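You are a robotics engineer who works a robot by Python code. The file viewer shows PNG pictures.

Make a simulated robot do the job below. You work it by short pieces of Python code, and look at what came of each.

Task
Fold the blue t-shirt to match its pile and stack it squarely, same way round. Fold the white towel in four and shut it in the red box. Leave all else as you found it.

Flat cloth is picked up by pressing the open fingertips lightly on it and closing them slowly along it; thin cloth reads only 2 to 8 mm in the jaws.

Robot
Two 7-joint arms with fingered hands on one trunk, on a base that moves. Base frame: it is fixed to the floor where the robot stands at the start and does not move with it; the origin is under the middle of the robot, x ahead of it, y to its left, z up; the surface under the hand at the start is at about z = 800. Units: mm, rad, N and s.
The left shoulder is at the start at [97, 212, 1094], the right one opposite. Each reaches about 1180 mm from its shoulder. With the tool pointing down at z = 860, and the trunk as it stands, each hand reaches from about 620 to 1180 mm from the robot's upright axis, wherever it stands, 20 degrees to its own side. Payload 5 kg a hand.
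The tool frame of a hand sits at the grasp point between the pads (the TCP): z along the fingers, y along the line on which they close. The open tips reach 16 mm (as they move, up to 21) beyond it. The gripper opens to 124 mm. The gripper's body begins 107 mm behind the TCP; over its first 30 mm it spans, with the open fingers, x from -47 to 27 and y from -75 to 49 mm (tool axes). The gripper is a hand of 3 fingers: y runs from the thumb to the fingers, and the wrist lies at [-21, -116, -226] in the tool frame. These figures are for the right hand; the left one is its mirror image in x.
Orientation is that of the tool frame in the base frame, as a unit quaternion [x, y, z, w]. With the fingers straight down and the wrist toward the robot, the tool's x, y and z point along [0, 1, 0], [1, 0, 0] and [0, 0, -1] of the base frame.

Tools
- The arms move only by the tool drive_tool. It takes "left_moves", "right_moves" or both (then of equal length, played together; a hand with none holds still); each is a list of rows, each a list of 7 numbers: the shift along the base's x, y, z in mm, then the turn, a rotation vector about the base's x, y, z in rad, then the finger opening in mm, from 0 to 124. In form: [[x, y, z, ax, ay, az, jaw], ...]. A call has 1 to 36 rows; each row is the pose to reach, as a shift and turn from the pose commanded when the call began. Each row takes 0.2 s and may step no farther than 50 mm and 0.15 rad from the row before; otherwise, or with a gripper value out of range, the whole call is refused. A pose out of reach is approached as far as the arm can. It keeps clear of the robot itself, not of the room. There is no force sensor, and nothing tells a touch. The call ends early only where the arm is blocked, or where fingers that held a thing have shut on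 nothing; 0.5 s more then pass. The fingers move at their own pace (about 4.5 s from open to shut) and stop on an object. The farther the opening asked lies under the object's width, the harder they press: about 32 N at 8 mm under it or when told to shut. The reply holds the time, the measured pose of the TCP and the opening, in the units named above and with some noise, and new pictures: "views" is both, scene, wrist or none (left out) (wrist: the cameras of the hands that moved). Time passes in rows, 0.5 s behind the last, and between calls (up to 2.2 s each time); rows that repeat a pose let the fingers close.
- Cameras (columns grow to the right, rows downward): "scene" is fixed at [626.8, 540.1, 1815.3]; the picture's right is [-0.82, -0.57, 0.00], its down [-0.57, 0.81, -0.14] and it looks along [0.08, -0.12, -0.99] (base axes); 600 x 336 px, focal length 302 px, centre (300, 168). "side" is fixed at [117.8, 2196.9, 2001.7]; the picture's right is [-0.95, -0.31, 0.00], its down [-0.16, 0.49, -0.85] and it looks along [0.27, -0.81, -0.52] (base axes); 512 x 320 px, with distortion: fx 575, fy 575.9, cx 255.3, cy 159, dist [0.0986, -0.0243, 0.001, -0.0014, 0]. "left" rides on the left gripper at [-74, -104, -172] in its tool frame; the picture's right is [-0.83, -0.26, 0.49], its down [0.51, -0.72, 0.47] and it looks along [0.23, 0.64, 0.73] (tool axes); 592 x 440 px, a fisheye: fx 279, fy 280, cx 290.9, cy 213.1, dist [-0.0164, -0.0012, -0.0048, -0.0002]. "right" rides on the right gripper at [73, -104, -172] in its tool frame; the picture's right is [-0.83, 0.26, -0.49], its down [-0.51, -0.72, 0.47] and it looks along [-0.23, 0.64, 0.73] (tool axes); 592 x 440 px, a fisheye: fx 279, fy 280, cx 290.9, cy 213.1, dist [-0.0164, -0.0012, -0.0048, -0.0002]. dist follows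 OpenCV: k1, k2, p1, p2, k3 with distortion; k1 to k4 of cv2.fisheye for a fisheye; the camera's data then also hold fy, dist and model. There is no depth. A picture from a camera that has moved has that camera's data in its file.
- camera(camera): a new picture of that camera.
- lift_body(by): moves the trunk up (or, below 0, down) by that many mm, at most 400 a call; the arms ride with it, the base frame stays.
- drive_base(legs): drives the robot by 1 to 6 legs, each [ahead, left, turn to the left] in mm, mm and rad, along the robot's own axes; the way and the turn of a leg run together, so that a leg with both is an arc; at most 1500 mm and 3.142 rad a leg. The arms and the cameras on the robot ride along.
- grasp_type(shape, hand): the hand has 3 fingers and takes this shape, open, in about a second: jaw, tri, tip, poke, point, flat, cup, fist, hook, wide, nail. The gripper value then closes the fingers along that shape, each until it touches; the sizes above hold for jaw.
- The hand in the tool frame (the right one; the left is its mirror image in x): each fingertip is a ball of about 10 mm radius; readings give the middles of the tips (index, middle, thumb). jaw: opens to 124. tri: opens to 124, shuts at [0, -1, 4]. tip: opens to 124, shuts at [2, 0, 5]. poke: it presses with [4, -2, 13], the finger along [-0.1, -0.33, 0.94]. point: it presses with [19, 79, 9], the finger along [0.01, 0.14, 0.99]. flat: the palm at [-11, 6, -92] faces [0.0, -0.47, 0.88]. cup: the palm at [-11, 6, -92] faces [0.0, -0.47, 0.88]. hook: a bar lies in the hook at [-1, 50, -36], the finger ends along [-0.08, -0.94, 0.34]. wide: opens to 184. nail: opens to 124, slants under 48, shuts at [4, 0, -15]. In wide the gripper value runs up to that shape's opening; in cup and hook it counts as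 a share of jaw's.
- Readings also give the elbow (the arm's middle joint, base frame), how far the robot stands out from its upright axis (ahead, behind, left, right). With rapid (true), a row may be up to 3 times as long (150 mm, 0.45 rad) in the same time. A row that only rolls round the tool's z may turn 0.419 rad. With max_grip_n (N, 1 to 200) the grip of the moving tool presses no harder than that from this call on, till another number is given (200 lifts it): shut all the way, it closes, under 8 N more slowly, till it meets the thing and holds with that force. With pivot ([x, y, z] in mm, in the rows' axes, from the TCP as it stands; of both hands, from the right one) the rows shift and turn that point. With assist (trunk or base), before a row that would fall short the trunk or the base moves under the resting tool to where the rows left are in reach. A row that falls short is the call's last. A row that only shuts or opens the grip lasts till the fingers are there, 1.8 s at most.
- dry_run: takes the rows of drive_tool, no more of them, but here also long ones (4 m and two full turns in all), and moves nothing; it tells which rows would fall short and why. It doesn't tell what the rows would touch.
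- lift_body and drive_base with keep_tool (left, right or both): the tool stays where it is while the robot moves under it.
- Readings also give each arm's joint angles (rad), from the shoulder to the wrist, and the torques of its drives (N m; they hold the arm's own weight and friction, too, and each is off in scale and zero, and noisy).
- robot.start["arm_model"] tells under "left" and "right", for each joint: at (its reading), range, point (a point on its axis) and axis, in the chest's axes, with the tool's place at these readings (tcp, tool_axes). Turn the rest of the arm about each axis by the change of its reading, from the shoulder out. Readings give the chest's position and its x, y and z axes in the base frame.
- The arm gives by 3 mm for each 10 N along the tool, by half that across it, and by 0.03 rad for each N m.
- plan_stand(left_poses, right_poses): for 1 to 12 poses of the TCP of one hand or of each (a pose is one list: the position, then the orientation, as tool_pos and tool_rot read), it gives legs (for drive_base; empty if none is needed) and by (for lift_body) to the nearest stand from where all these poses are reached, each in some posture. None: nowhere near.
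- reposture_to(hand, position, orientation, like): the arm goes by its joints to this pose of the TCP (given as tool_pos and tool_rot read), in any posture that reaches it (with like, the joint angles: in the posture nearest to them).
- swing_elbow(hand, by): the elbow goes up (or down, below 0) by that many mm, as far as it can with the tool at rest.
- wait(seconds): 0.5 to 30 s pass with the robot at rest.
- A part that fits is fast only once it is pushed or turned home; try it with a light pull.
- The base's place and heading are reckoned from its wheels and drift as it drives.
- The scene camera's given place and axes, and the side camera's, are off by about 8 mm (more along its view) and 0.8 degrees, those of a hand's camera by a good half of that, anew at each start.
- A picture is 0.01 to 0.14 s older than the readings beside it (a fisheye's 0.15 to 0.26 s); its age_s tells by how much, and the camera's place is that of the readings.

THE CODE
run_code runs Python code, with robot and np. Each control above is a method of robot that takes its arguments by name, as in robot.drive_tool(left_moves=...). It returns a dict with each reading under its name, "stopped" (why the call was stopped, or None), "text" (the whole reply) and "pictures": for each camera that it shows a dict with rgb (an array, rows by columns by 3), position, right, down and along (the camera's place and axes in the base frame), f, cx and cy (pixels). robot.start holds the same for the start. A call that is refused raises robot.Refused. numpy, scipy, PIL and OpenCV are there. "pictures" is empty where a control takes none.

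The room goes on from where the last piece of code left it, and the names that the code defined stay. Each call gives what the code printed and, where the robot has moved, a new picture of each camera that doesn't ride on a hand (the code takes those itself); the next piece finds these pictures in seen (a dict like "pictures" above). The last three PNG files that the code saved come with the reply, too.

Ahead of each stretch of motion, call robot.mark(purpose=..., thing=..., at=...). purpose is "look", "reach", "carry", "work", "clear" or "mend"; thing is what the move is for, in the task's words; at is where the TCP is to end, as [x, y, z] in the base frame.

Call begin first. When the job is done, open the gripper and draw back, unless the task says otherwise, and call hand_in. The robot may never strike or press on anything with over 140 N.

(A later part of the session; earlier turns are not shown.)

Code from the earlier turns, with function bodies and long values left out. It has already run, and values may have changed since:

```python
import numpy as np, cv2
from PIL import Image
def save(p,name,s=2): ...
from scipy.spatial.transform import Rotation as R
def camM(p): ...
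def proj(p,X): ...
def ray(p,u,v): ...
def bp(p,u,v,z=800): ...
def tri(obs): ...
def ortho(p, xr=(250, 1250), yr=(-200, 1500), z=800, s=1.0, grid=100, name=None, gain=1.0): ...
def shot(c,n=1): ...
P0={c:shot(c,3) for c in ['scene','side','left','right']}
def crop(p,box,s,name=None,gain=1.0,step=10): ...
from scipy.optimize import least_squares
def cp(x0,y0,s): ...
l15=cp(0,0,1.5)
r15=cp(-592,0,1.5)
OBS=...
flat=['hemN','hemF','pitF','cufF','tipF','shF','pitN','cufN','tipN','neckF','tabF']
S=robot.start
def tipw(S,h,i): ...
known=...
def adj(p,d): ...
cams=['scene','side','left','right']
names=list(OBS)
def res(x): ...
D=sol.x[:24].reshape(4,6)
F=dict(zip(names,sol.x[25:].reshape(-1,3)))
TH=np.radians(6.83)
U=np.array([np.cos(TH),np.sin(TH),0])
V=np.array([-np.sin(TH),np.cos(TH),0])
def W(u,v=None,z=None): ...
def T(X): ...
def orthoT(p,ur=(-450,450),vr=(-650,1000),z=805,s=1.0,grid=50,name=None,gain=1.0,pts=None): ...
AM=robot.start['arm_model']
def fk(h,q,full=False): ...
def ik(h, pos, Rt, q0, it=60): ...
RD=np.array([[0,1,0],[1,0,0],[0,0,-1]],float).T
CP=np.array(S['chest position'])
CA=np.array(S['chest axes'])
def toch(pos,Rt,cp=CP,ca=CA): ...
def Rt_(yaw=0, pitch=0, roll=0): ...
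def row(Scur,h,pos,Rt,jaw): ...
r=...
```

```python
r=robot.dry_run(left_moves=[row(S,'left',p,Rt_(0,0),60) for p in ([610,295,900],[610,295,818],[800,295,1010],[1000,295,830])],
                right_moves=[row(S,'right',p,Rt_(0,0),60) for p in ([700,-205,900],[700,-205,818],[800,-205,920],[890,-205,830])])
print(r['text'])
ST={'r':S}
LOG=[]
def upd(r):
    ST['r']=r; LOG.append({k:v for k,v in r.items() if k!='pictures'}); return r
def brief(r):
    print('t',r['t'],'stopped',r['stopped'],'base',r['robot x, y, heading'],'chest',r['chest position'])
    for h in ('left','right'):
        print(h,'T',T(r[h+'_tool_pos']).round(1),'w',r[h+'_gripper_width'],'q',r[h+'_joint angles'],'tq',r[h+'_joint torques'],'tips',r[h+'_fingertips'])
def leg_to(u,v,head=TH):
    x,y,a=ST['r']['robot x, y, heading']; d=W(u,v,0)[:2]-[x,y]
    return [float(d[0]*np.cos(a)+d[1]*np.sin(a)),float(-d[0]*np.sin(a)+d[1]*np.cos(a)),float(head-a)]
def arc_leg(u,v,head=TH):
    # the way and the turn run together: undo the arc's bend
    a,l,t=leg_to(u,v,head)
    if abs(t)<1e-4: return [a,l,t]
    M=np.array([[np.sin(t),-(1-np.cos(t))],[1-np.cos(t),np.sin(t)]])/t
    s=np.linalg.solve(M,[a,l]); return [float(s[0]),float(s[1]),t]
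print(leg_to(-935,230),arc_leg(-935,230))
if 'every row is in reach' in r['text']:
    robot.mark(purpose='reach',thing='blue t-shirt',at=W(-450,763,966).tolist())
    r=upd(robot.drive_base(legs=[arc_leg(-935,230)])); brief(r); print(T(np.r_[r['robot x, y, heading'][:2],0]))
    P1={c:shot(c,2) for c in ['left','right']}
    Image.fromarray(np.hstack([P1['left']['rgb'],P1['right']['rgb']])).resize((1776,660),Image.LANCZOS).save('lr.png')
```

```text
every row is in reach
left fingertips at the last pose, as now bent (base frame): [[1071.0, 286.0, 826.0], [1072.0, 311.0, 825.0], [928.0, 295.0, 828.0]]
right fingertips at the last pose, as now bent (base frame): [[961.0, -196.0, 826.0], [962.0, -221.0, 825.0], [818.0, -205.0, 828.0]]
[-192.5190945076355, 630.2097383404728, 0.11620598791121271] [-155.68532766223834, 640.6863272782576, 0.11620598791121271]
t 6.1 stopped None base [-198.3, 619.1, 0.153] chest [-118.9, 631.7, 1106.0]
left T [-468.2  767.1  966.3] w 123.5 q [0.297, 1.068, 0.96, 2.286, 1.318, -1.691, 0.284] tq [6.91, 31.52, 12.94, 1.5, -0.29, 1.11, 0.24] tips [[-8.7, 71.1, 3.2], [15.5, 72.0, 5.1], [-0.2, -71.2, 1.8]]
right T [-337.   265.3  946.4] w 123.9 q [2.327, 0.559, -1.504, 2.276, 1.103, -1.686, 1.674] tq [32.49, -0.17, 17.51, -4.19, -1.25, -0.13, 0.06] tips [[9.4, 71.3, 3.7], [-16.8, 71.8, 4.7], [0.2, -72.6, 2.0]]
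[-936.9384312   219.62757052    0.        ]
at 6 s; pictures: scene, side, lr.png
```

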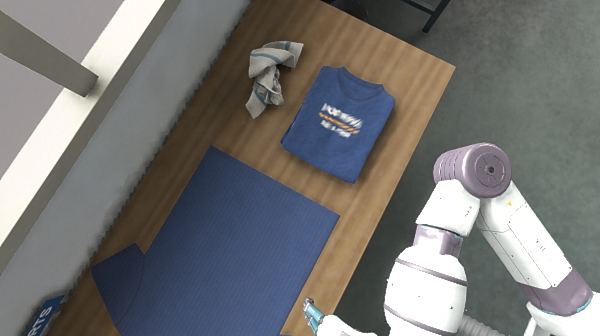

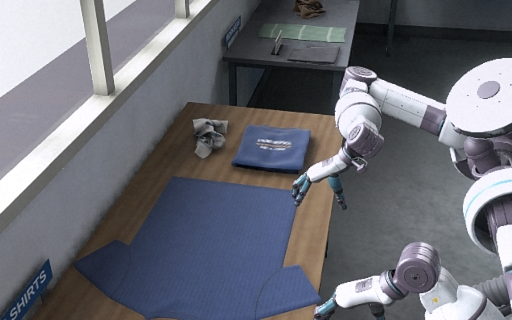

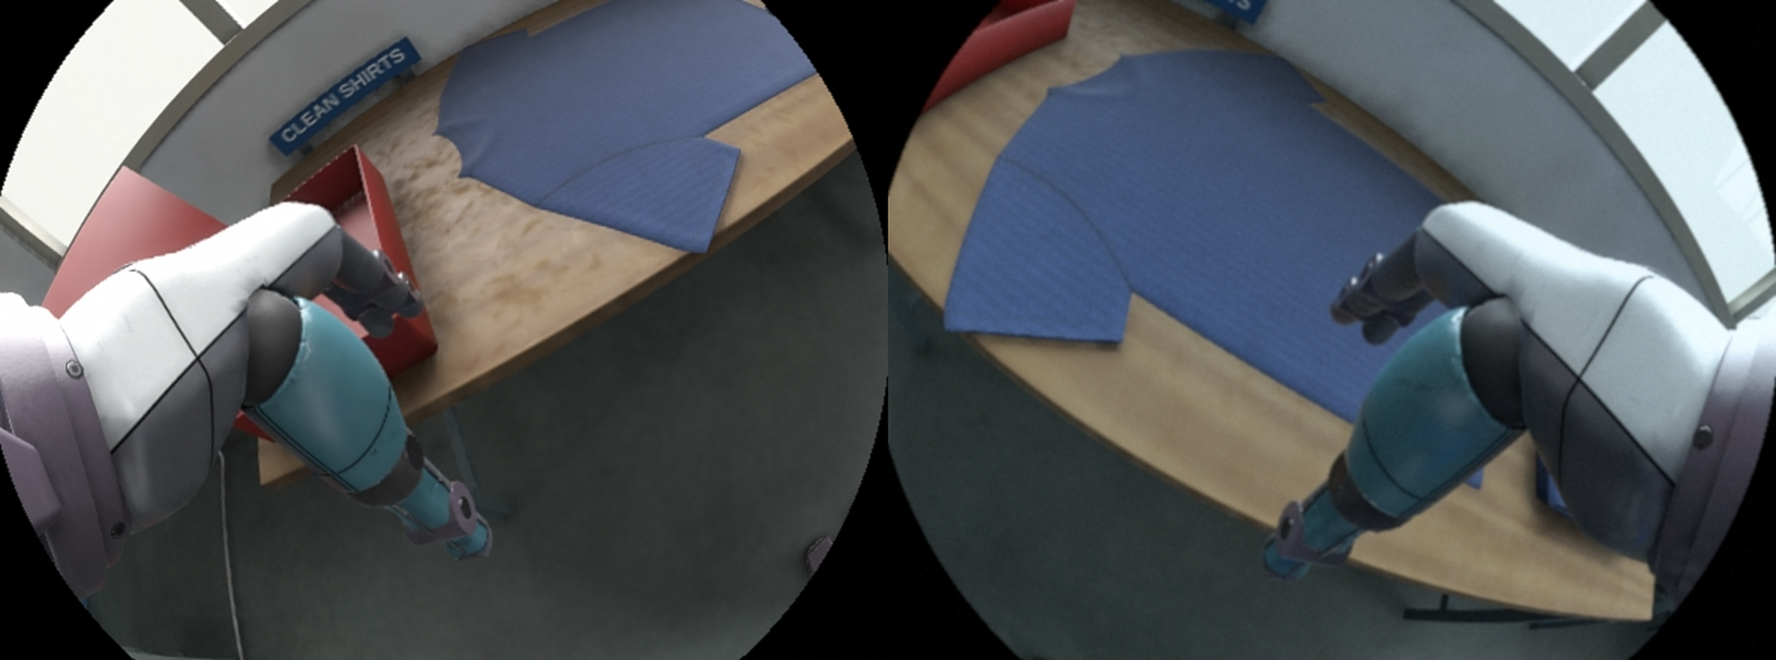

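```python
crop(P1['left'],(20,60,340,440),3.5,'a.png',1.6)
crop(P1['left'],(260,0,592,200),5,'b.png',1.5)
crop(P1['right'],(0,0,420,350),3.5,'c.png',1.5)
```

```text
at 6 s; pictures: a.png, b.png, c.png
```

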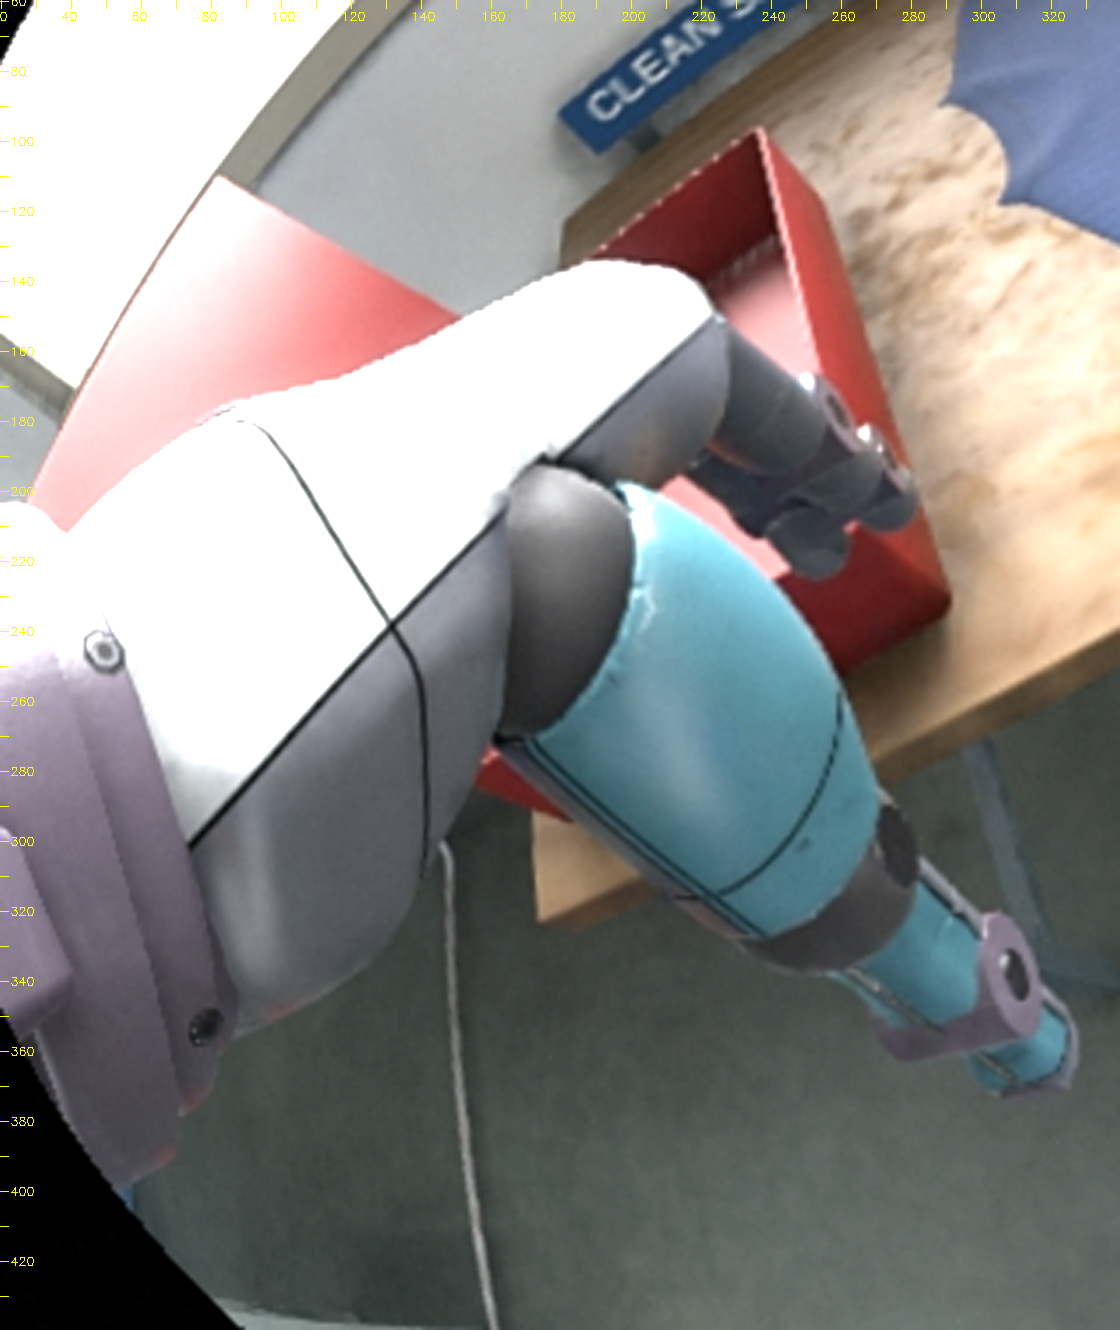

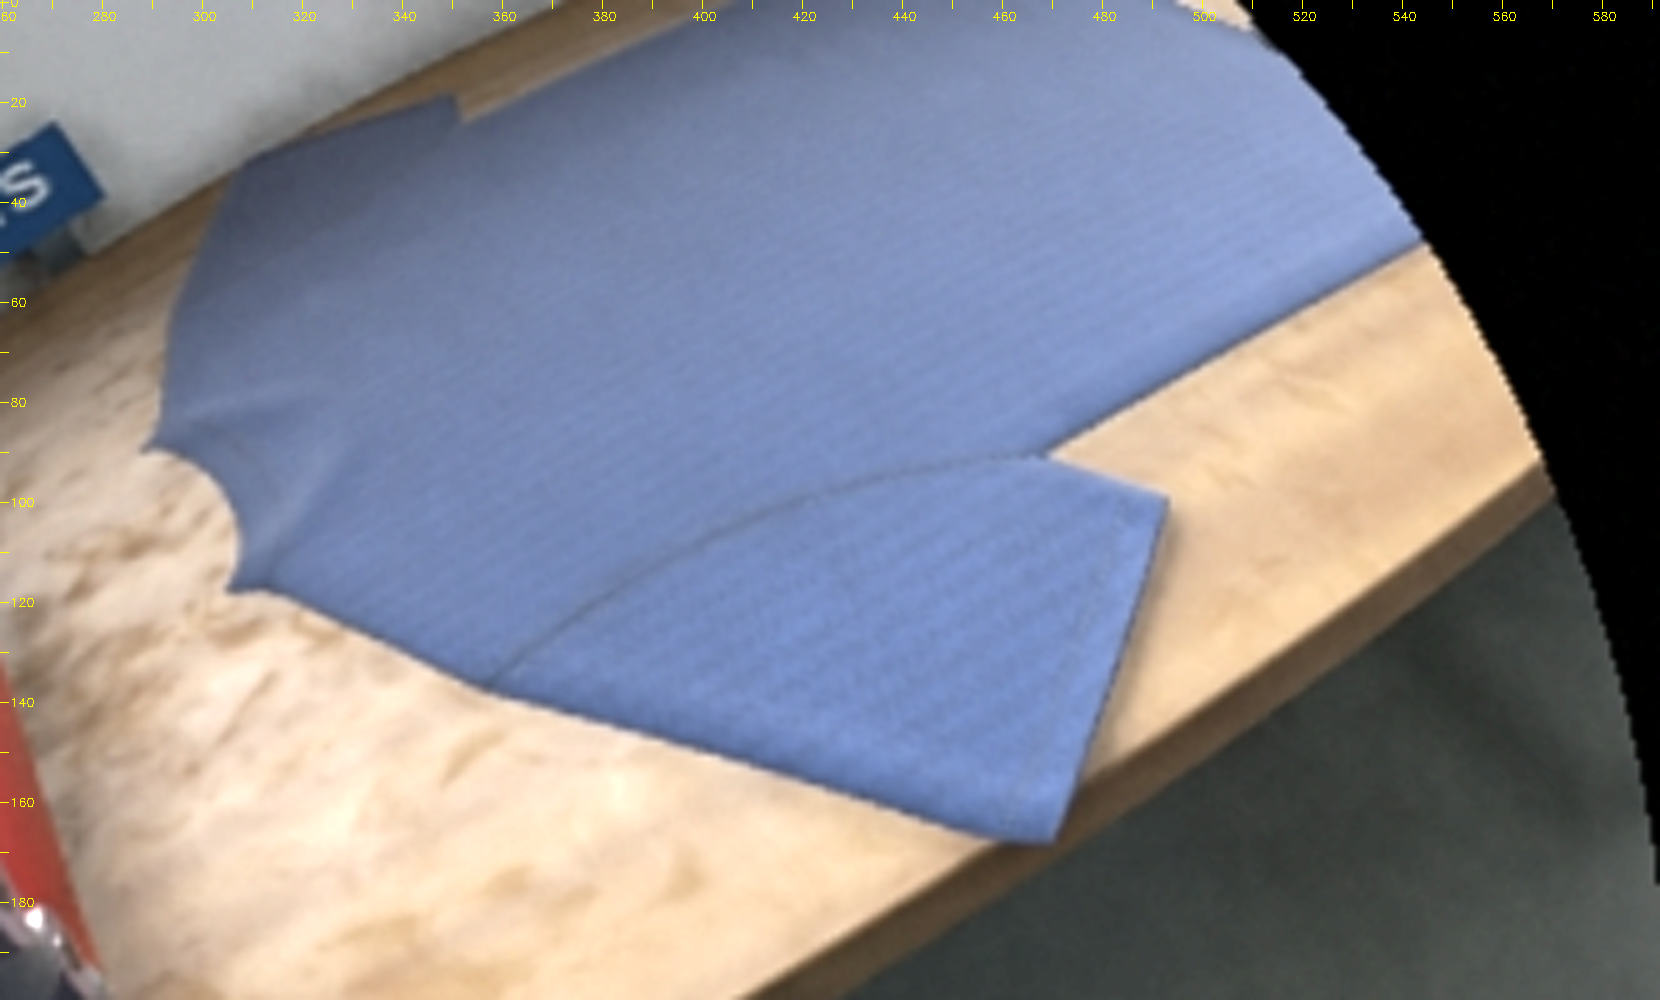

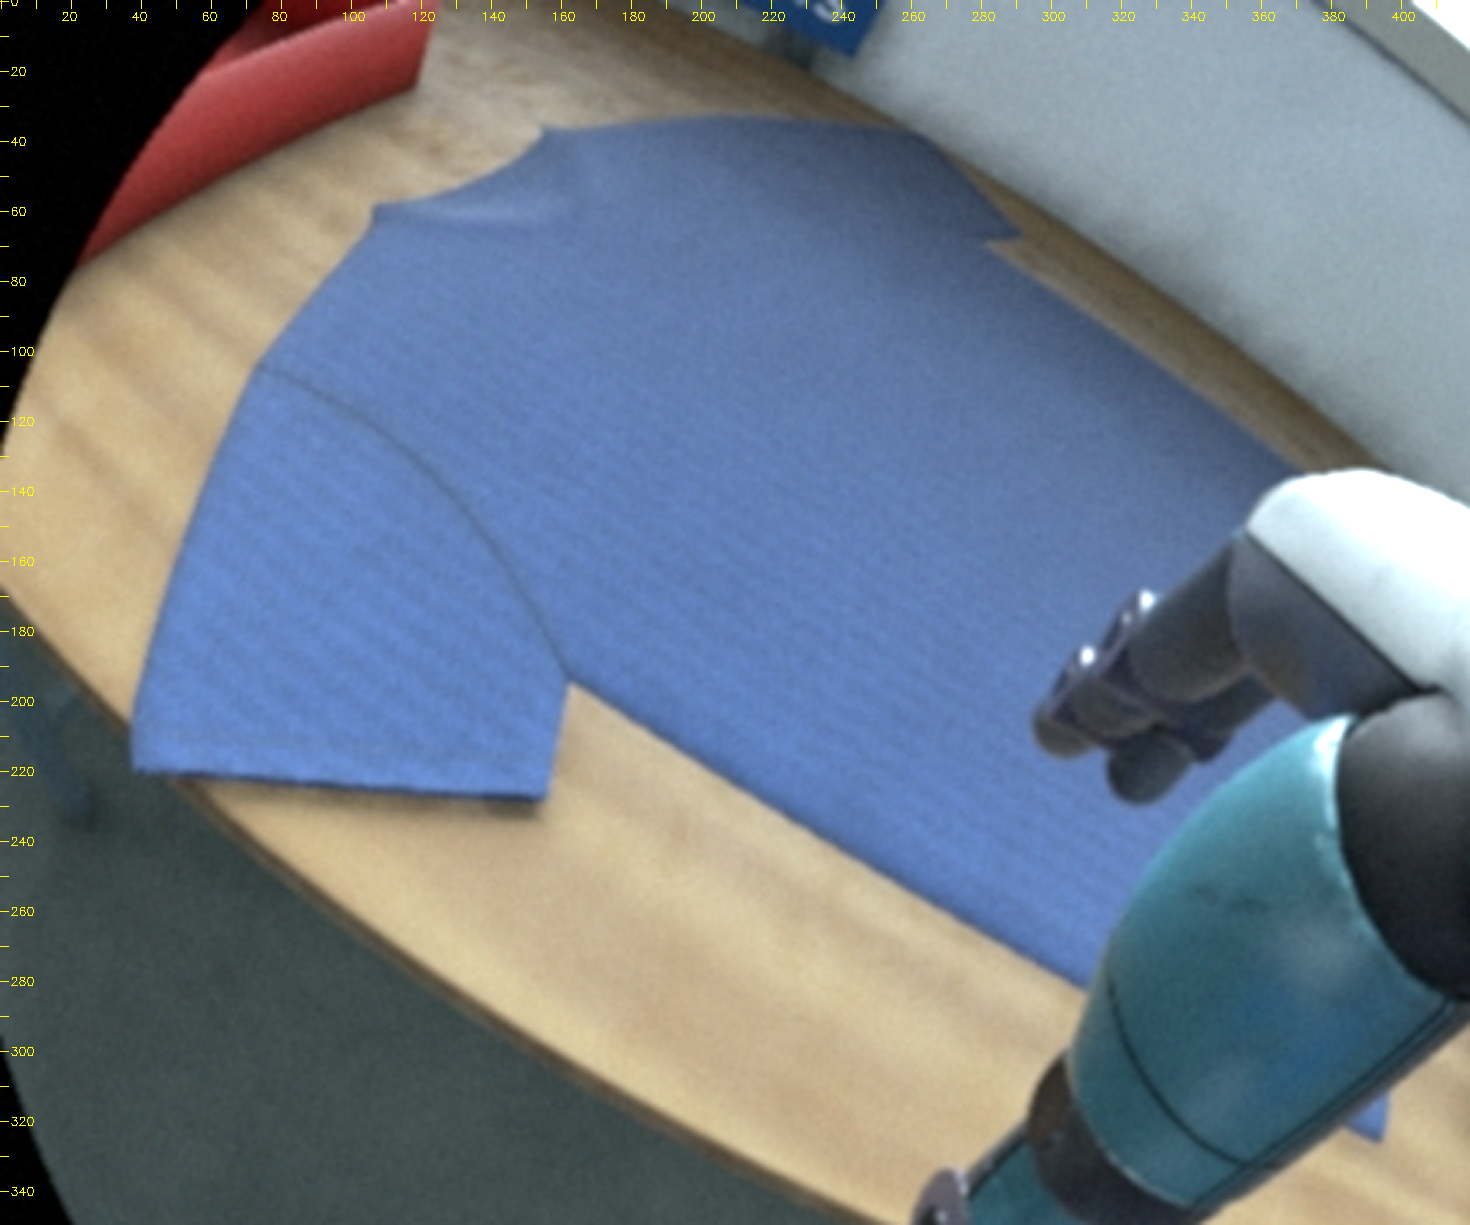

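```python
la=cp(20,60,3.5); lb=cp(260,0,5); rc=cp(0,0,3.5)
OBS1={
 'pitN':dict(left=lb(1046,456),right=rc(568,680)),
 'cufN':dict(left=lb(1169,497),right=rc(547,797)),
 'tipN':dict(left=lb(1055,843),right=rc(132,770)),
 'pitF':dict(left=lb(461,123),right=rc(984,242)),
 'cufF':dict(left=lb(456,93),right=rc(1024,236)),
 'tipF':dict(left=lb(244,162),right=rc(925,134)),
 'neckF':dict(left=lb(139,452),right=rc(543,127)),
 'neckN':dict(left=lb(226,593),right=rc(373,205)),
 'shN':dict(left=lb(485,690),right=rc(256,366)),
 'hemN':dict(right=rc(1383,1142)),
 'boxFRb':dict(left=la(822,203),right=rc(416,86)),
}
def drift(p,d,c):  # told -> true; turn about c
    Rz=R.from_rotvec([0,0,d[2]]).as_matrix(); q=dict(p)
    q['position']=Rz@(p['position']-c)+c+np.r_[d[:2],0]
    for k in ('right','down','along'): q[k]=Rz@p[k]
    return q
names2=names+['neckN','shN','boxFRb']; flat2=flat+['neckN','shN']
cb=np.r_[ST['r']['robot x, y, heading'][:2],0]
X0=[F[n] for n in names]+[W(-80,699,805),W(-210,641,805),W(100,830,802)]
def res2(x):
    D=x[:24].reshape(4,6); zt=x[24]; d=x[25:28]; X=x[28:].reshape(-1,3); r=[]
    Q={c:adj(P0[c],D[i]) for i,c in enumerate(cams)}
    Q1={c:drift(adj(P1[c],D[cams.index(c)]),d,cb) for c in P1}
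    for i,c in enumerate(cams):
        sp,sr=((5,0.008) if i<2 else (3.5,0.006))
        r+=list(D[i,:3]/np.array([sp,sp,sp*1.5]))+list(D[i,3:]/sr)
    r.append((zt-802)/5); r+=list(d/np.array([30,30,0.05]))
    for n,Xn in zip(names2,X):
        for c,uv in OBS.get(n,{}).items():
            if n!='neckF' and n!='Rmid': r+=list((proj(Q[c],Xn)-uv)/0.6)
        for c,uv in OBS1.get(n,{}).items(): r+=list((proj(Q1[c],Xn)-uv)/0.6)
        if n in flat2: r.append((Xn[2]-zt)/1.0)
        if n in known: r+=list((Xn-known[n])/2.5)
    return np.array(r)
sol=least_squares(res2,np.r_[D.ravel(),805,0,0,0,np.ravel(X0)],loss='soft_l1',x_scale='jac')
D=sol.x[:24].reshape(4,6); DC=dict(zip(cams,D)); print(np.round(D,4)); print('zt',sol.x[24],'drift',sol.x[25:28],'cost',sol.cost)
F=dict(zip(names2,sol.x[28:].reshape(-1,3))); d1=sol.x[25:28]
Q1={c:drift(adj(P1[c],DC[c]),d1,cb) for c in P1}
for n in names2: print(n,T(F[n]).round(1),{c:(proj(Q1[c],F[n])-uv).round(1).tolist() for c,uv in OBS1.get(n,{}).items()})
for nm,px,z in [('boxNRb',(950,608),802),('boxFRb',(822,203),802),('tabNL',(539,922),802),('tabFL',(565,221),802),('boxNLb',(575,822),802)]:
    print(nm,T(bp(Q1['left'],*la(*px),z)).round(0))
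for z in (880,890,900,910): print('boxFRt',T(bp(Q1['left'],*la(759,127),z)).round(0),'NRt',T(bp(Q1['left'],*la(880,545),z)).round(0))
for z in (1050,1100,1150): print('lid',T(bp(Q1['left'],*la(218,175),z)).round(0))
```

```text
[[-1.7843e+00  2.1919e+00  5.5165e+00  6.6000e-03  4.0000e-03  8.6000e-03]
 [-2.1617e+00  5.5240e-01  6.1890e-01 -2.3000e-03  1.0000e-03  8.9000e-03]
 [ 2.2960e+00  2.0962e+00 -1.5394e+00  4.1000e-03 -3.3000e-03 -6.6000e-03]
 [ 1.3790e+00 -3.3103e+00  2.5529e+00 -1.1200e-02 -3.0000e-04 -1.6000e-03]]
zt 805.5263000929258 drift [-1.12592206 -1.0831173  -0.00237367] cost 19.009205646135015
hemN [-2.469e+02 -1.000e-01  8.057e+02] {'right': [0.0, -0.2]}
hemF [2.472e+02 2.000e-01 8.053e+02] {}
pitF [248.9 416.3 805.5] {'left': [0.2, -0.0], 'right': [0.0, 0.0]}
cufF [297.1 396.2 806.2] {'left': [-0.2, 0.5], 'right': [0.2, 0.6]}
tipF [381.3 530.4 805.8] {'left': [-0.0, 0.1], 'right': [-0.3, -0.0]}
shF [209.9 643.  805.5] {}
pitN [-250.6  414.9  804.8] {'left': [-0.3, -0.1], 'right': [0.4, -0.0]}
cufN [-297.3  394.8  806.2] {'left': [-0.0, -0.1], 'right': [-0.5, 0.6]}
tipN [-382.6  528.7  805.4] {'left': [-0.1, 0.0], 'right': [0.1, -0.1]}
neckF [ 75.  703.  805.5] {'left': [0.1, 0.2], 'right': [0.1, -0.2]}
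colF [ -18.4 -455.3  824.2] {}
colN [-164.5 -462.   823.1] {}
O [ -57.  -289.8  838.9] {}
orF [ -30.5 -262.1  837. ] {}
orN [-160.9 -264.9  836.8] {}
rag [ 166.7 -147.5  805.7] {}
rag2 [ 143.6 -463.2  822.8] {}
tabF [ 384.  -647.9  805. ] {}
Rthumb [-285.3 -453.8  944.8] {}
Rindex [-141.6 -462.7  943.2] {}
Rmid [-143.6 -487.7  941.6] {}
Lthumb [-341.1   62.   962.8] {}
Lindex [-197.9   36.1  963. ] {}
neckN [-79.  703.2 805.7] {'left': [-0.0, 0.1], 'right': [0.1, 0.0]}
shN [-213.1  641.5  805.4] {'left': [0.0, -0.1], 'right': [-0.1, -0.0]}
boxFRb [ 49.2 809.9 806.5] {'left': [-0.1, -0.1], 'right': [-0.0, 0.2]}
boxNRb [-318.  811.  802.]
boxFRb [ 57. 811. 802.]
tabNL [-371. 1098.  802.]
tabFL [ 387. 1101.  802.]
boxNLb [-322. 1061.  802.]
boxFRt [ 59. 811. 880.] NRt [-336.  801.  880.]
boxFRt [ 35. 806. 890.] NRt [-345.  797.  890.]
boxFRt [ 10. 801. 900.] NRt [-354.  792.  900.]
boxFRt [-14. 796. 910.] NRt [-363.  788.  910.]
lid [-23468. -14751.   1050.]
lid [-10354.  -5908.   1100.]
lid [2759. 2936. 1150.]
at 6 s; pictures: none, as the robot has not moved
```

```python
from scipy.spatial.transform import Slerp
HS=('left','right')
DR={'d':d1.copy(),'c':cb.copy()}
def told(X):
    d,c=DR['d'],DR['c']; return R.from_rotvec([0,0,-d[2]]).apply(np.asarray(X,float)-c-np.r_[d[:2],0])+c
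def true(X):
    d,c=DR['d'],DR['c']; return R.from_rotvec([0,0,d[2]]).apply(np.asarray(X,float)-c)+c+np.r_[d[:2],0]
def ori(yaw=0,pitch=0,roll=0): return R.from_matrix(Rt_(TH+yaw,pitch,roll))
CMD={}
def sync(hs=HS,r=None):
    r=r or ST['r']
    for h in hs:
        j=CMD[h][2] if h in CMD else r[h+'_gripper_width']
        CMD[h]=(T(true(r[h+'_tool_pos'])),R.from_rotvec([0,0,DR['d'][2]])*R.from_quat(r[h+'_tool_rot']),j)
sync()
def rows_of(h,path):
    p0,R0,_=CMD[h]; a=told(W(p0)); Rz=R.from_rotvec([0,0,-DR['d'][2]])
    return [[float(x) for x in list(told(W(p))-a)+list((Rz*Rr*R0.inv()*Rz.inv()).as_rotvec())+[min(124,max(0,j))]] for p,Rr,j in path]
def pad(paths):
    n=max(len(p) for p in paths.values()); return {h:list(p)+[p[-1]]*(n-len(p)) for h,p in paths.items()}
def dry(**paths):
    paths=pad(paths); n=len(next(iter(paths.values()))); k=int(np.ceil(n/36))
    idx=list(range(n-1,-1,-k))[::-1]
    r=robot.dry_run(**{h+'_moves':rows_of(h,[p[i] for i in idx]) for h,p in paths.items()})
    ok='every row is in reach' in r['text']
    if not ok: print('DRY:',[l for l in r['text'].split('\n') if 'fingertips' not in l])
    return ok
def go(left=None,right=None,check=True,**kw):
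    paths=pad({h:p for h,p in (('left',left),('right',right)) if p is not None})
    if check and not dry(**paths): raise RuntimeError('dry run failed')
    n=len(next(iter(paths.values()))); k=int(np.ceil(n/36)); m=int(np.ceil(n/k))
    for i in range(0,n,m):
        r=upd(robot.drive_tool(**{h+'_moves':rows_of(h,p[i:i+m]) for h,p in paths.items()},**kw))
        for h,p in paths.items(): q=p[i:i+m][-1]; CMD[h]=(np.array(q[0],float),q[1],q[2])
        if r['stopped']:
            print('STOPPED',r['stopped']); print(r['text'][:600]); sync(list(paths)); break
    return r
def ease(s): return s*s*(3-2*s)
def path(h,wps,n=None,step=35,rstep=0.11,start=None,smooth=True,jaw_end=1.0):
    # wps: list of (pos,rot,jaw); rounded polyline with eased timing
    pts=[start or CMD[h]]+[(np.array(p,float),r_,j) for p,r_,j in wps]
    Pp=np.array([p[0] for p in pts],float); Rs=R.concatenate([p[1] for p in pts]); Js=np.array([p[2] for p in pts],float)
    seg=np.maximum(np.linalg.norm(np.diff(Pp,axis=0),axis=1)/step,(Rs[1:]*Rs[:-1].inv()).magnitude()/rstep)+1e-6
    t=np.r_[0,np.cumsum(seg)]; L=t[-1]
    if n is None: n=max(2,int(np.ceil(L*1.25)))
    s=np.arange(1,n+1)/n; s=(0.55*s+0.45*ease(s))*L; s=np.clip(s,0,L)
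    sl=Slerp(t,Rs); out=[]
    for k,x in enumerate(s):
        w=min(1.2,x,L-x) if smooth else 0
        xs=np.clip(x+np.linspace(-w,w,9),0,L)
        p=np.array([np.interp(xs,t,Pp[:,i]).mean() for i in range(3)])
        out.append((p,sl(xs).mean(),float(np.interp(x,t,Js))))
    return out
def both(lw,rw,**kw):
    n=max(len(path('left',lw,**kw)),len(path('right',rw,**kw))); kw.pop('n',None)
    return dict(left=path('left',lw,n=n,**kw),right=path('right',rw,n=n,**kw))
def setjaw(p,j): return [(a,b,j) for a,b,_ in p]
def cam(c,n=1):
    p=adj(shot(c,n),DC[c])
    return drift(p,DR['d'],DR['c']) if c in HS else p
def st(r=None):
    r=r or ST['r']; print('t',r['t'],r['stopped'] or '')
    for h in HS:
        print(' ',h,'at',T(true(r[h+'_tool_pos'])).round(1),'cmd',np.round(CMD[h][0],1),'w',r[h+'_gripper_width'],'tq',r[h+'_joint torques'],'tips',r[h+'_fingertips'])
def lr(name='lr.png',s=1.5,gain=1.3):
    a=cam('left');b=cam('right')
    im=np.clip(np.hstack([a['rgb'],b['rgb']]).astype(float)*gain,0,255).astype(np.uint8)
    Image.fromarray(im).resize((int(1184*s),int(440*s)),Image.LANCZOS).save(name); return a,b
R0=ori()
pl=both([((-322,520,900),R0,42),((-322,520,838),R0,42)],[((-213,28,900),R0,42),((-213,28,838),R0,42)],n=16)
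pl={h:setjaw(p,42) for h,p in pl.items()}
robot.mark(purpose='reach',thing='blue t-shirt',at=W(-322,520,822).tolist())
r=go(**pl); st(); a,b=lr()
```

```text
t 9.7 
  left at [-321.4  519.9  837.8] cmd [-322.  520.  838.] w 42.2 tq [22.7, 17.37, 15.2, -1.85, -1.02, 0.33, 0.11] tips [[-8.1, 31.2, 5.1], [15.2, 31.1, 5.5], [0.4, -31.9, 4.3]]
  right at [-213.1   28.1  837.7] cmd [-213.   28.  838.] w 42.2 tq [30.18, 0.81, 19.51, -0.47, -1.05, 0.47, 0.09] tips [[7.8, 30.0, 4.5], [-15.1, 31.1, 4.4], [-0.6, -32.3, 3.7]]
at 10 s; pictures: scene, side, lr.png
```

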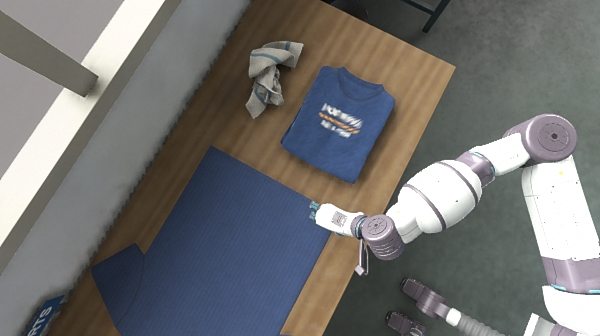

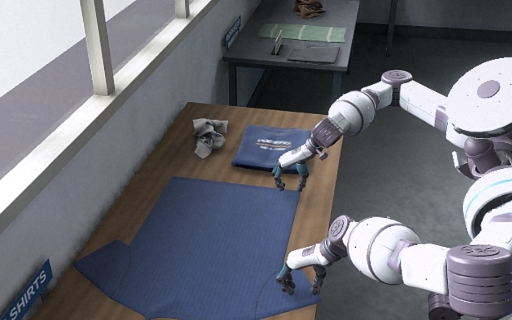

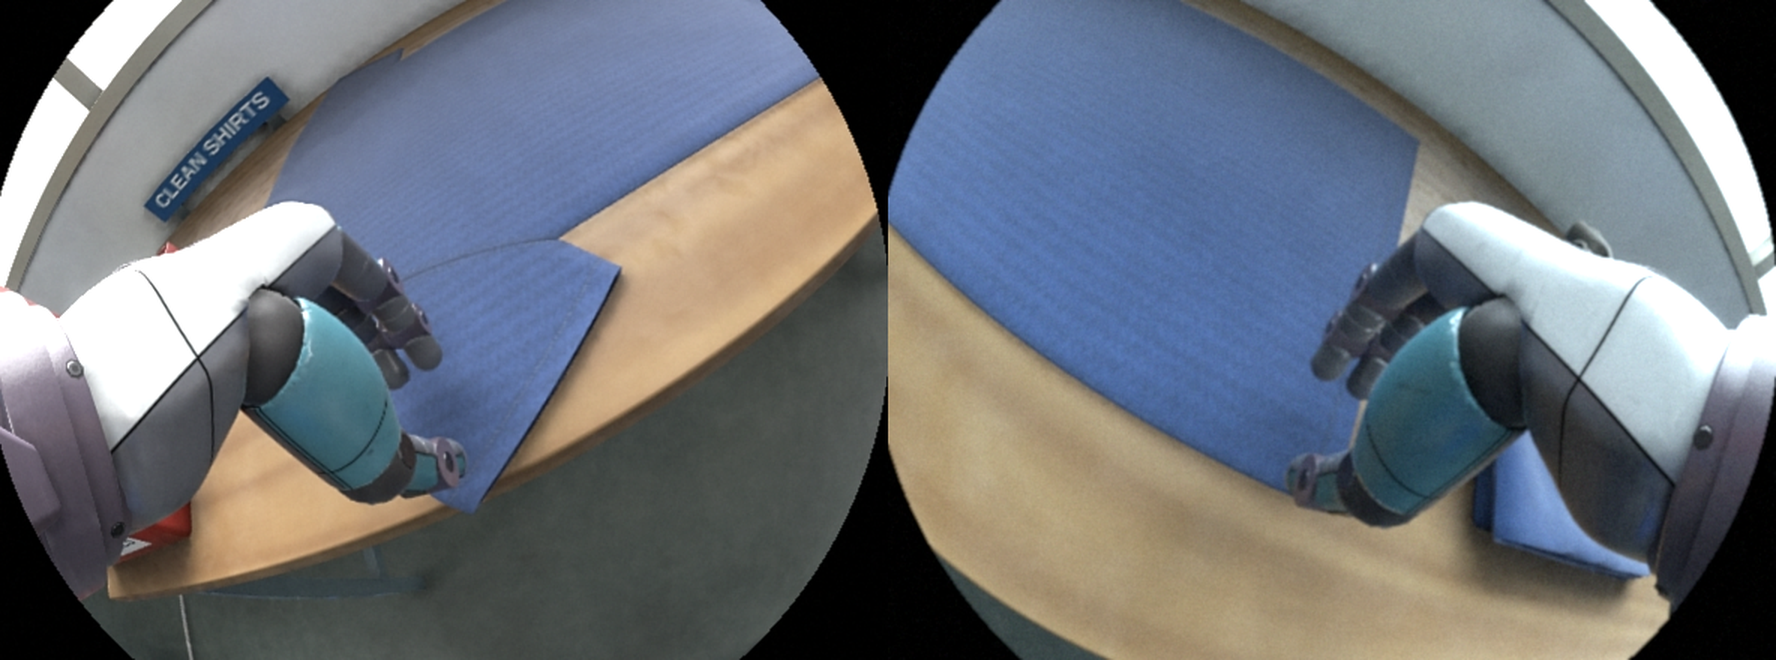

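```python
print('left sees', T(bp(a,*l15(621,268),805.5)).round(1), T(bp(a,*l15(474,515),805.5)).round(1), T(bp(a,*l15(560,239),805.5)).round(1))
print('right sees', T(bp(b,*r15(1419,141),805.5)).round(1))
def force(h,r,r0):
    q=r[h+'_joint angles']; p,Rc,pts,axs=fk(h,q,True); J=np.cross(axs,p-pts)/1000
    dt=np.array(r[h+'_joint torques'])-np.array(r0[h+'_joint torques'])
    f=np.linalg.lstsq(J,-dt,rcond=None)[0]
    f=f@np.array(r['chest axes']); return np.array([f@U,f@V,f[2]])
def mv(h,du=0,dv=0,dz=0,j=None,n=1,z=None):
    p,Rr,jj=CMD[h]; d=np.array([du,dv,dz if z is None else z-p[2]],float)
    return [(p+d*(k+1)/n,Rr,jj if j is None else jj+(j-jj)*(k+1)/n) for k in range(n)]
rh=ST['r']
r1=go(left=mv('left',z=824,n=2),right=mv('right',z=824,n=2),check=False); st()
print([force(h,r1,rh).round(1) for h in HS])
r2=go(left=mv('left',z=819),right=mv('right',z=819),check=False); st()
print([force(h,r2,r1).round(1) for h in HS])
```

```text
left sees [-291.2  393.2  805.5] [-378.4  526.7  805.5] [-247.5  412.6  805.5]
right sees [243.5   0.  805.5]
t 10.6 
  left at [-321.4  520.   824. ] cmd [-322.  520.  824.] w 42.2 tq [23.38, 16.86, 15.81, -2.61, -0.93, 0.25, 0.39] tips [[-8.1, 31.2, 5.1], [15.2, 31.1, 5.5], [0.4, -31.9, 4.3]]
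  right at [-213.    28.   823.8] cmd [-213.   28.  824.] w 42.2 tq [29.3, 0.13, 19.0, -0.83, -1.02, 0.42, 0.02] tips [[7.8, 30.0, 4.5], [-15.1, 31.1, 4.4], [-0.6, -32.3, 3.7]]
[array([-0.4, -1. , -1.3]), array([-1.4, -0.9,  2. ])]
t 11.1 
  left at [-320.9  520.   822.8] cmd [-322.  520.  819.] w 42.6 tq [17.98, 16.76, 11.96, -2.04, -0.28, 0.24, 0.17] tips [[-8.1, 31.2, 5.1], [15.2, 31.4, 3.1], [0.4, -31.9, 4.3]]
  right at [-213.7   27.8  818.8] cmd [-213.   28.  819.] w 42.2 tq [30.07, 1.1, 19.6, -0.51, -0.98, 0.46, 0.08] tips [[7.8, 30.0, 4.5], [-15.1, 31.1, 4.4], [-0.6, -32.3, 3.7]]
[array([-2.1,  1.9, 11.1]), array([ 1.7,  1.3, -2.1])]
at 11 s; pictures: scene, side
```

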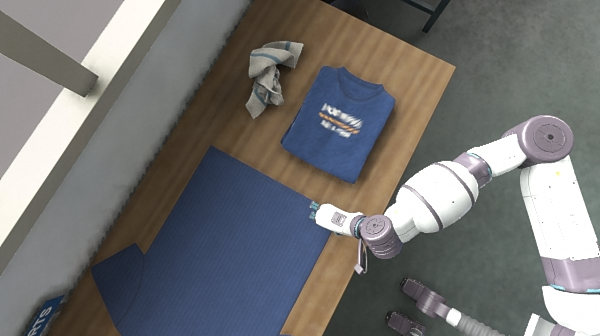

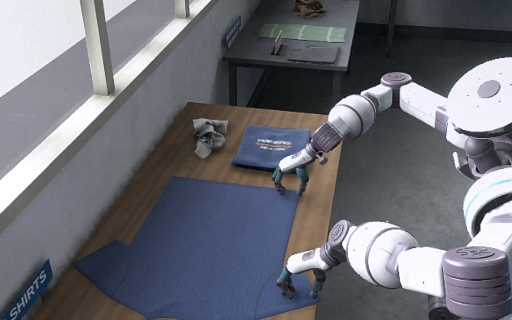

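```python
r3=go(right=mv('right',z=814),check=False); st()
print([force(h,r3,r1).round(1) for h in HS])
for h in HS: print(h,(R.from_quat(r3[h+'_tool_rot'])*R0.inv()).as_rotvec().round(3),[T(true(tipw(r3,h,i))).round(1) for i in range(3)])
a=cam('left',2);b=cam('right',2)
Image.fromarray(np.hstack([crop(a,(200,170,400,370),4,gain=1.4),crop(b,(200,170,400,370),4,gain=1.4)])).save('a.png')
```

```text
t 12.5 
  left at [-321.   520.   823.1] cmd [-322.  520.  819.] w 40.7 tq [18.32, 17.06, 12.25, -1.84, -0.12, 0.28, 0.11] tips [[-8.4, 29.3, 4.2], [16.6, 30.7, 4.8], [0.4, -31.9, 4.3]]
  right at [-213.    28.2  814.5] cmd [-213.   28.  814.] w 42.6 tq [27.86, 1.25, 17.56, -0.12, -0.65, 0.36, 0.05] tips [[7.8, 30.0, 4.5], [-14.8, 29.6, 4.7], [-0.6, -32.3, 3.7]]
[array([-1.8,  2.3, 10.3]), array([2.9, 1.5, 1. ])]
left [-0.001 -0.01   0.007] [array([-291.6,  511.7,  819.2]), array([-290.3,  536.7,  818.6]), array([-352.8,  520.2,  818.5])]
right [ 0.    -0.003  0.007] [array([-183.1,   36.2,  810.1]), array([-183.4,   13.6,  809.9]), array([-245.3,   27.5,  810.7])]
at 13 s; pictures: scene, side, a.png
```

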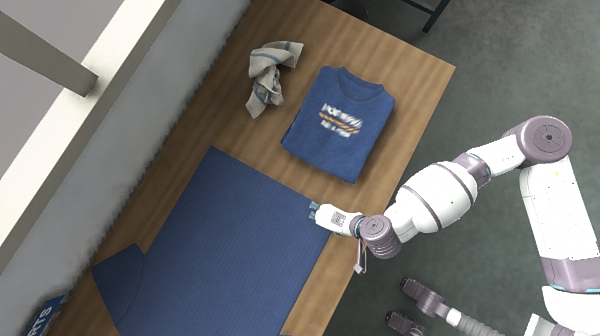

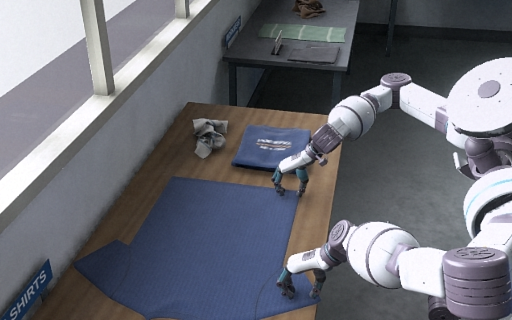

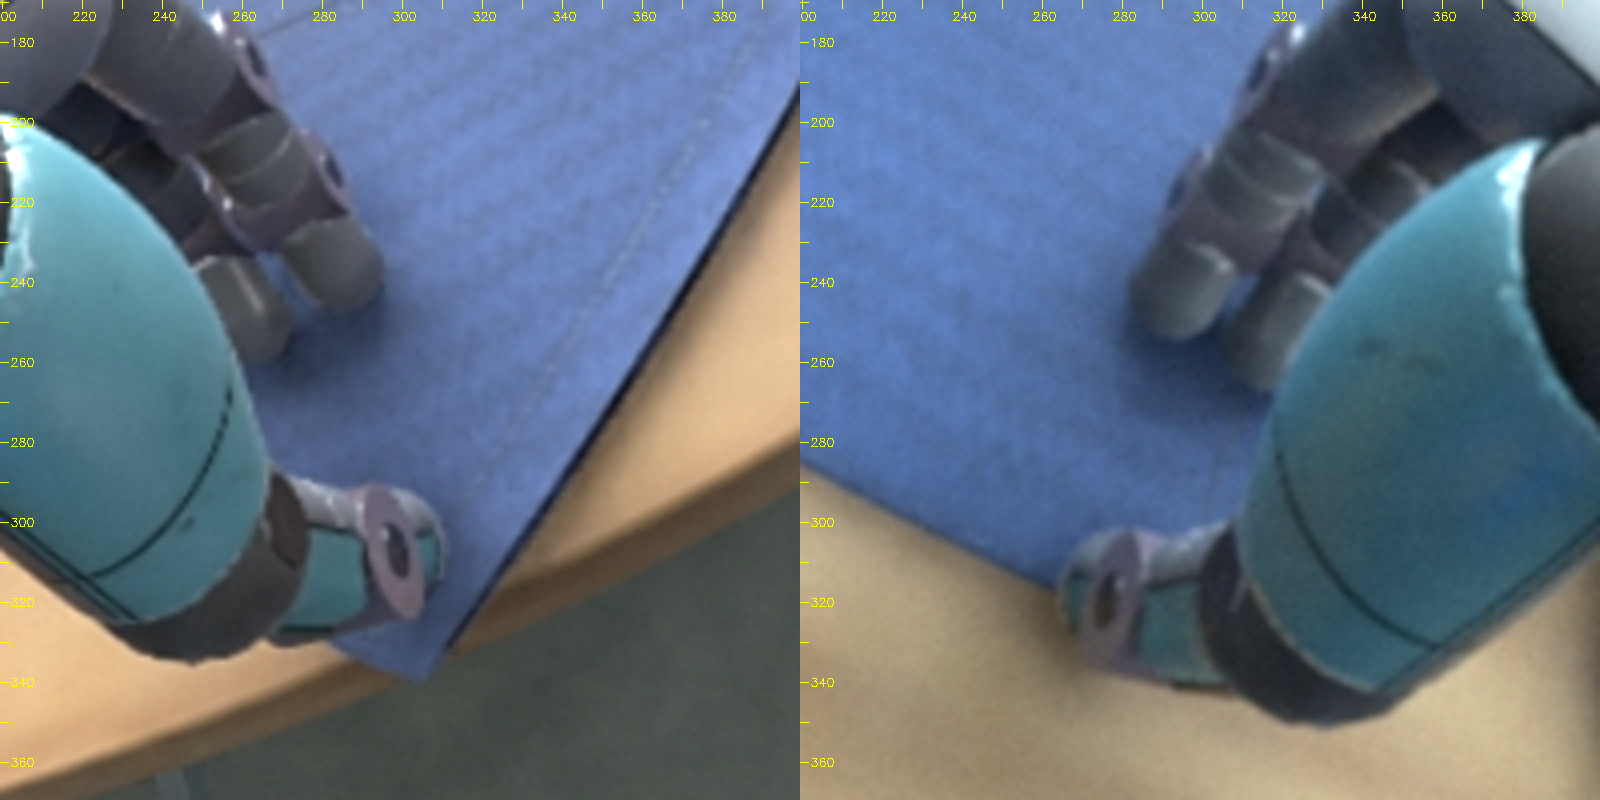

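```python
def pinch(h,z,inner='fingers',w1=4,share=1.0,extra=2):
    # shut along the cloth; the inner digit stays where it is
    p,Rr,j=CMD[h]; y=Rr.apply([0,1,0]); yT=np.array([y@U,y@V,0]); yT/=np.linalg.norm(yT)
    sg={'fingers':1,'thumb':-1,'none':0}[inner]*share
    out=[(np.r_[p[:2],z],Rr,j)] if abs(z-p[2])>0.5 else []
    n=int(np.ceil((j-w1)/5.0))
    for k in range(1,n+1):
        w=j-(j-w1)*k/n
        out.append((np.r_[p[:2],z]+sg*yT*(j-w)/2,Rr,w if w>=12 else 0))
    return out+[out[-1]]*extra
robot.mark(purpose='reach',thing='blue t-shirt',at=W(-303,520,820).tolist())
r=go(left=pinch('left',820),right=pinch('right',811.5),check=False); st()
print([force(h,r,r1).round(1) for h in HS])
def tips2(name='a.png',box=(170,140,410,380),s=3.5):
    a=cam('left');b=cam('right')
    Image.fromarray(np.hstack([crop(a,box,s,gain=1.4),crop(b,box,s,gain=1.4)])).save(name); return a,b
a,b=tips2()
```

```text
t 15.3 
  left at [-303.1  520.1  822.3] cmd [-303.  520.  820.] w 3.4 tq [21.95, 15.58, 12.71, -1.25, -0.42, 0.41, 0.09] tips [[-7.7, 9.5, 4.7], [15.0, 7.1, 2.9], [2.1, 1.8, -2.3]]
  right at [-194.1   29.9  814.3] cmd [-194.    28.   811.5] w 3.4 tq [26.02, 2.3, 15.34, -1.65, -0.66, -0.34, -0.12] tips [[6.3, 9.8, 4.4], [-16.0, 6.1, 1.6], [-0.4, -4.5, 1.0]]
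[array([ 5.3, -2.8,  0.8]), array([1.2, 3.2, 4.9])]
at 16 s; pictures: scene, side, a.png
```

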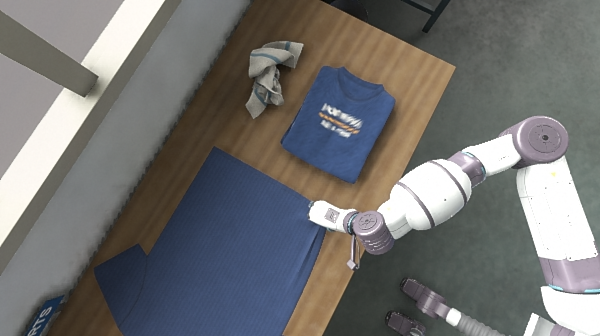

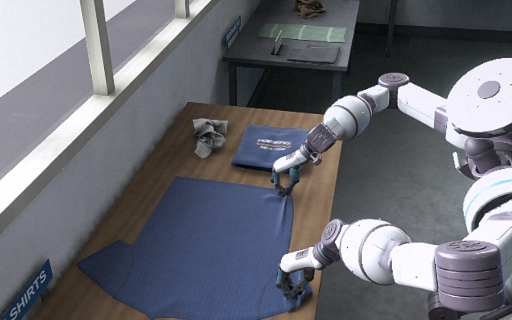

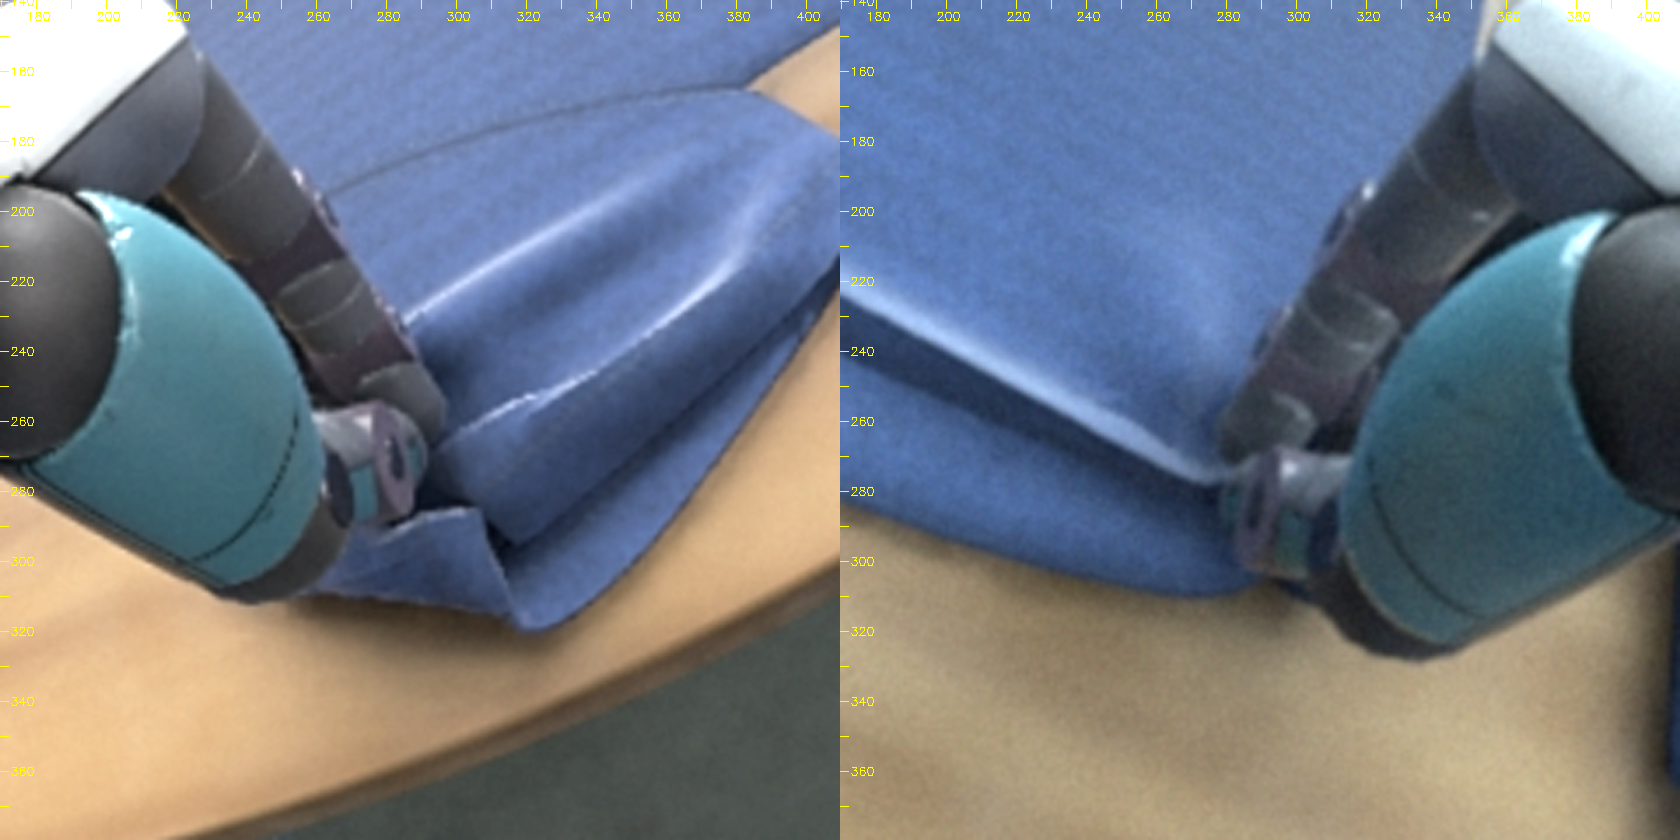

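```python
def maps(ur=(-420,420),vr=(-100,760),z=805,s=1.5,n=2,gain=1.4):
    A=cam('scene',n);B=cam('side',n)
    orthoT(A,ur,vr,z=z,s=s,name='m1.png',gain=gain);orthoT(B,ur,vr,z=z,s=s,name='m2.png',gain=gain); return A,B
A,B=maps(); a,b=lr()
```

```text
at 17 s; pictures: m1.png, m2.png, lr.png
```

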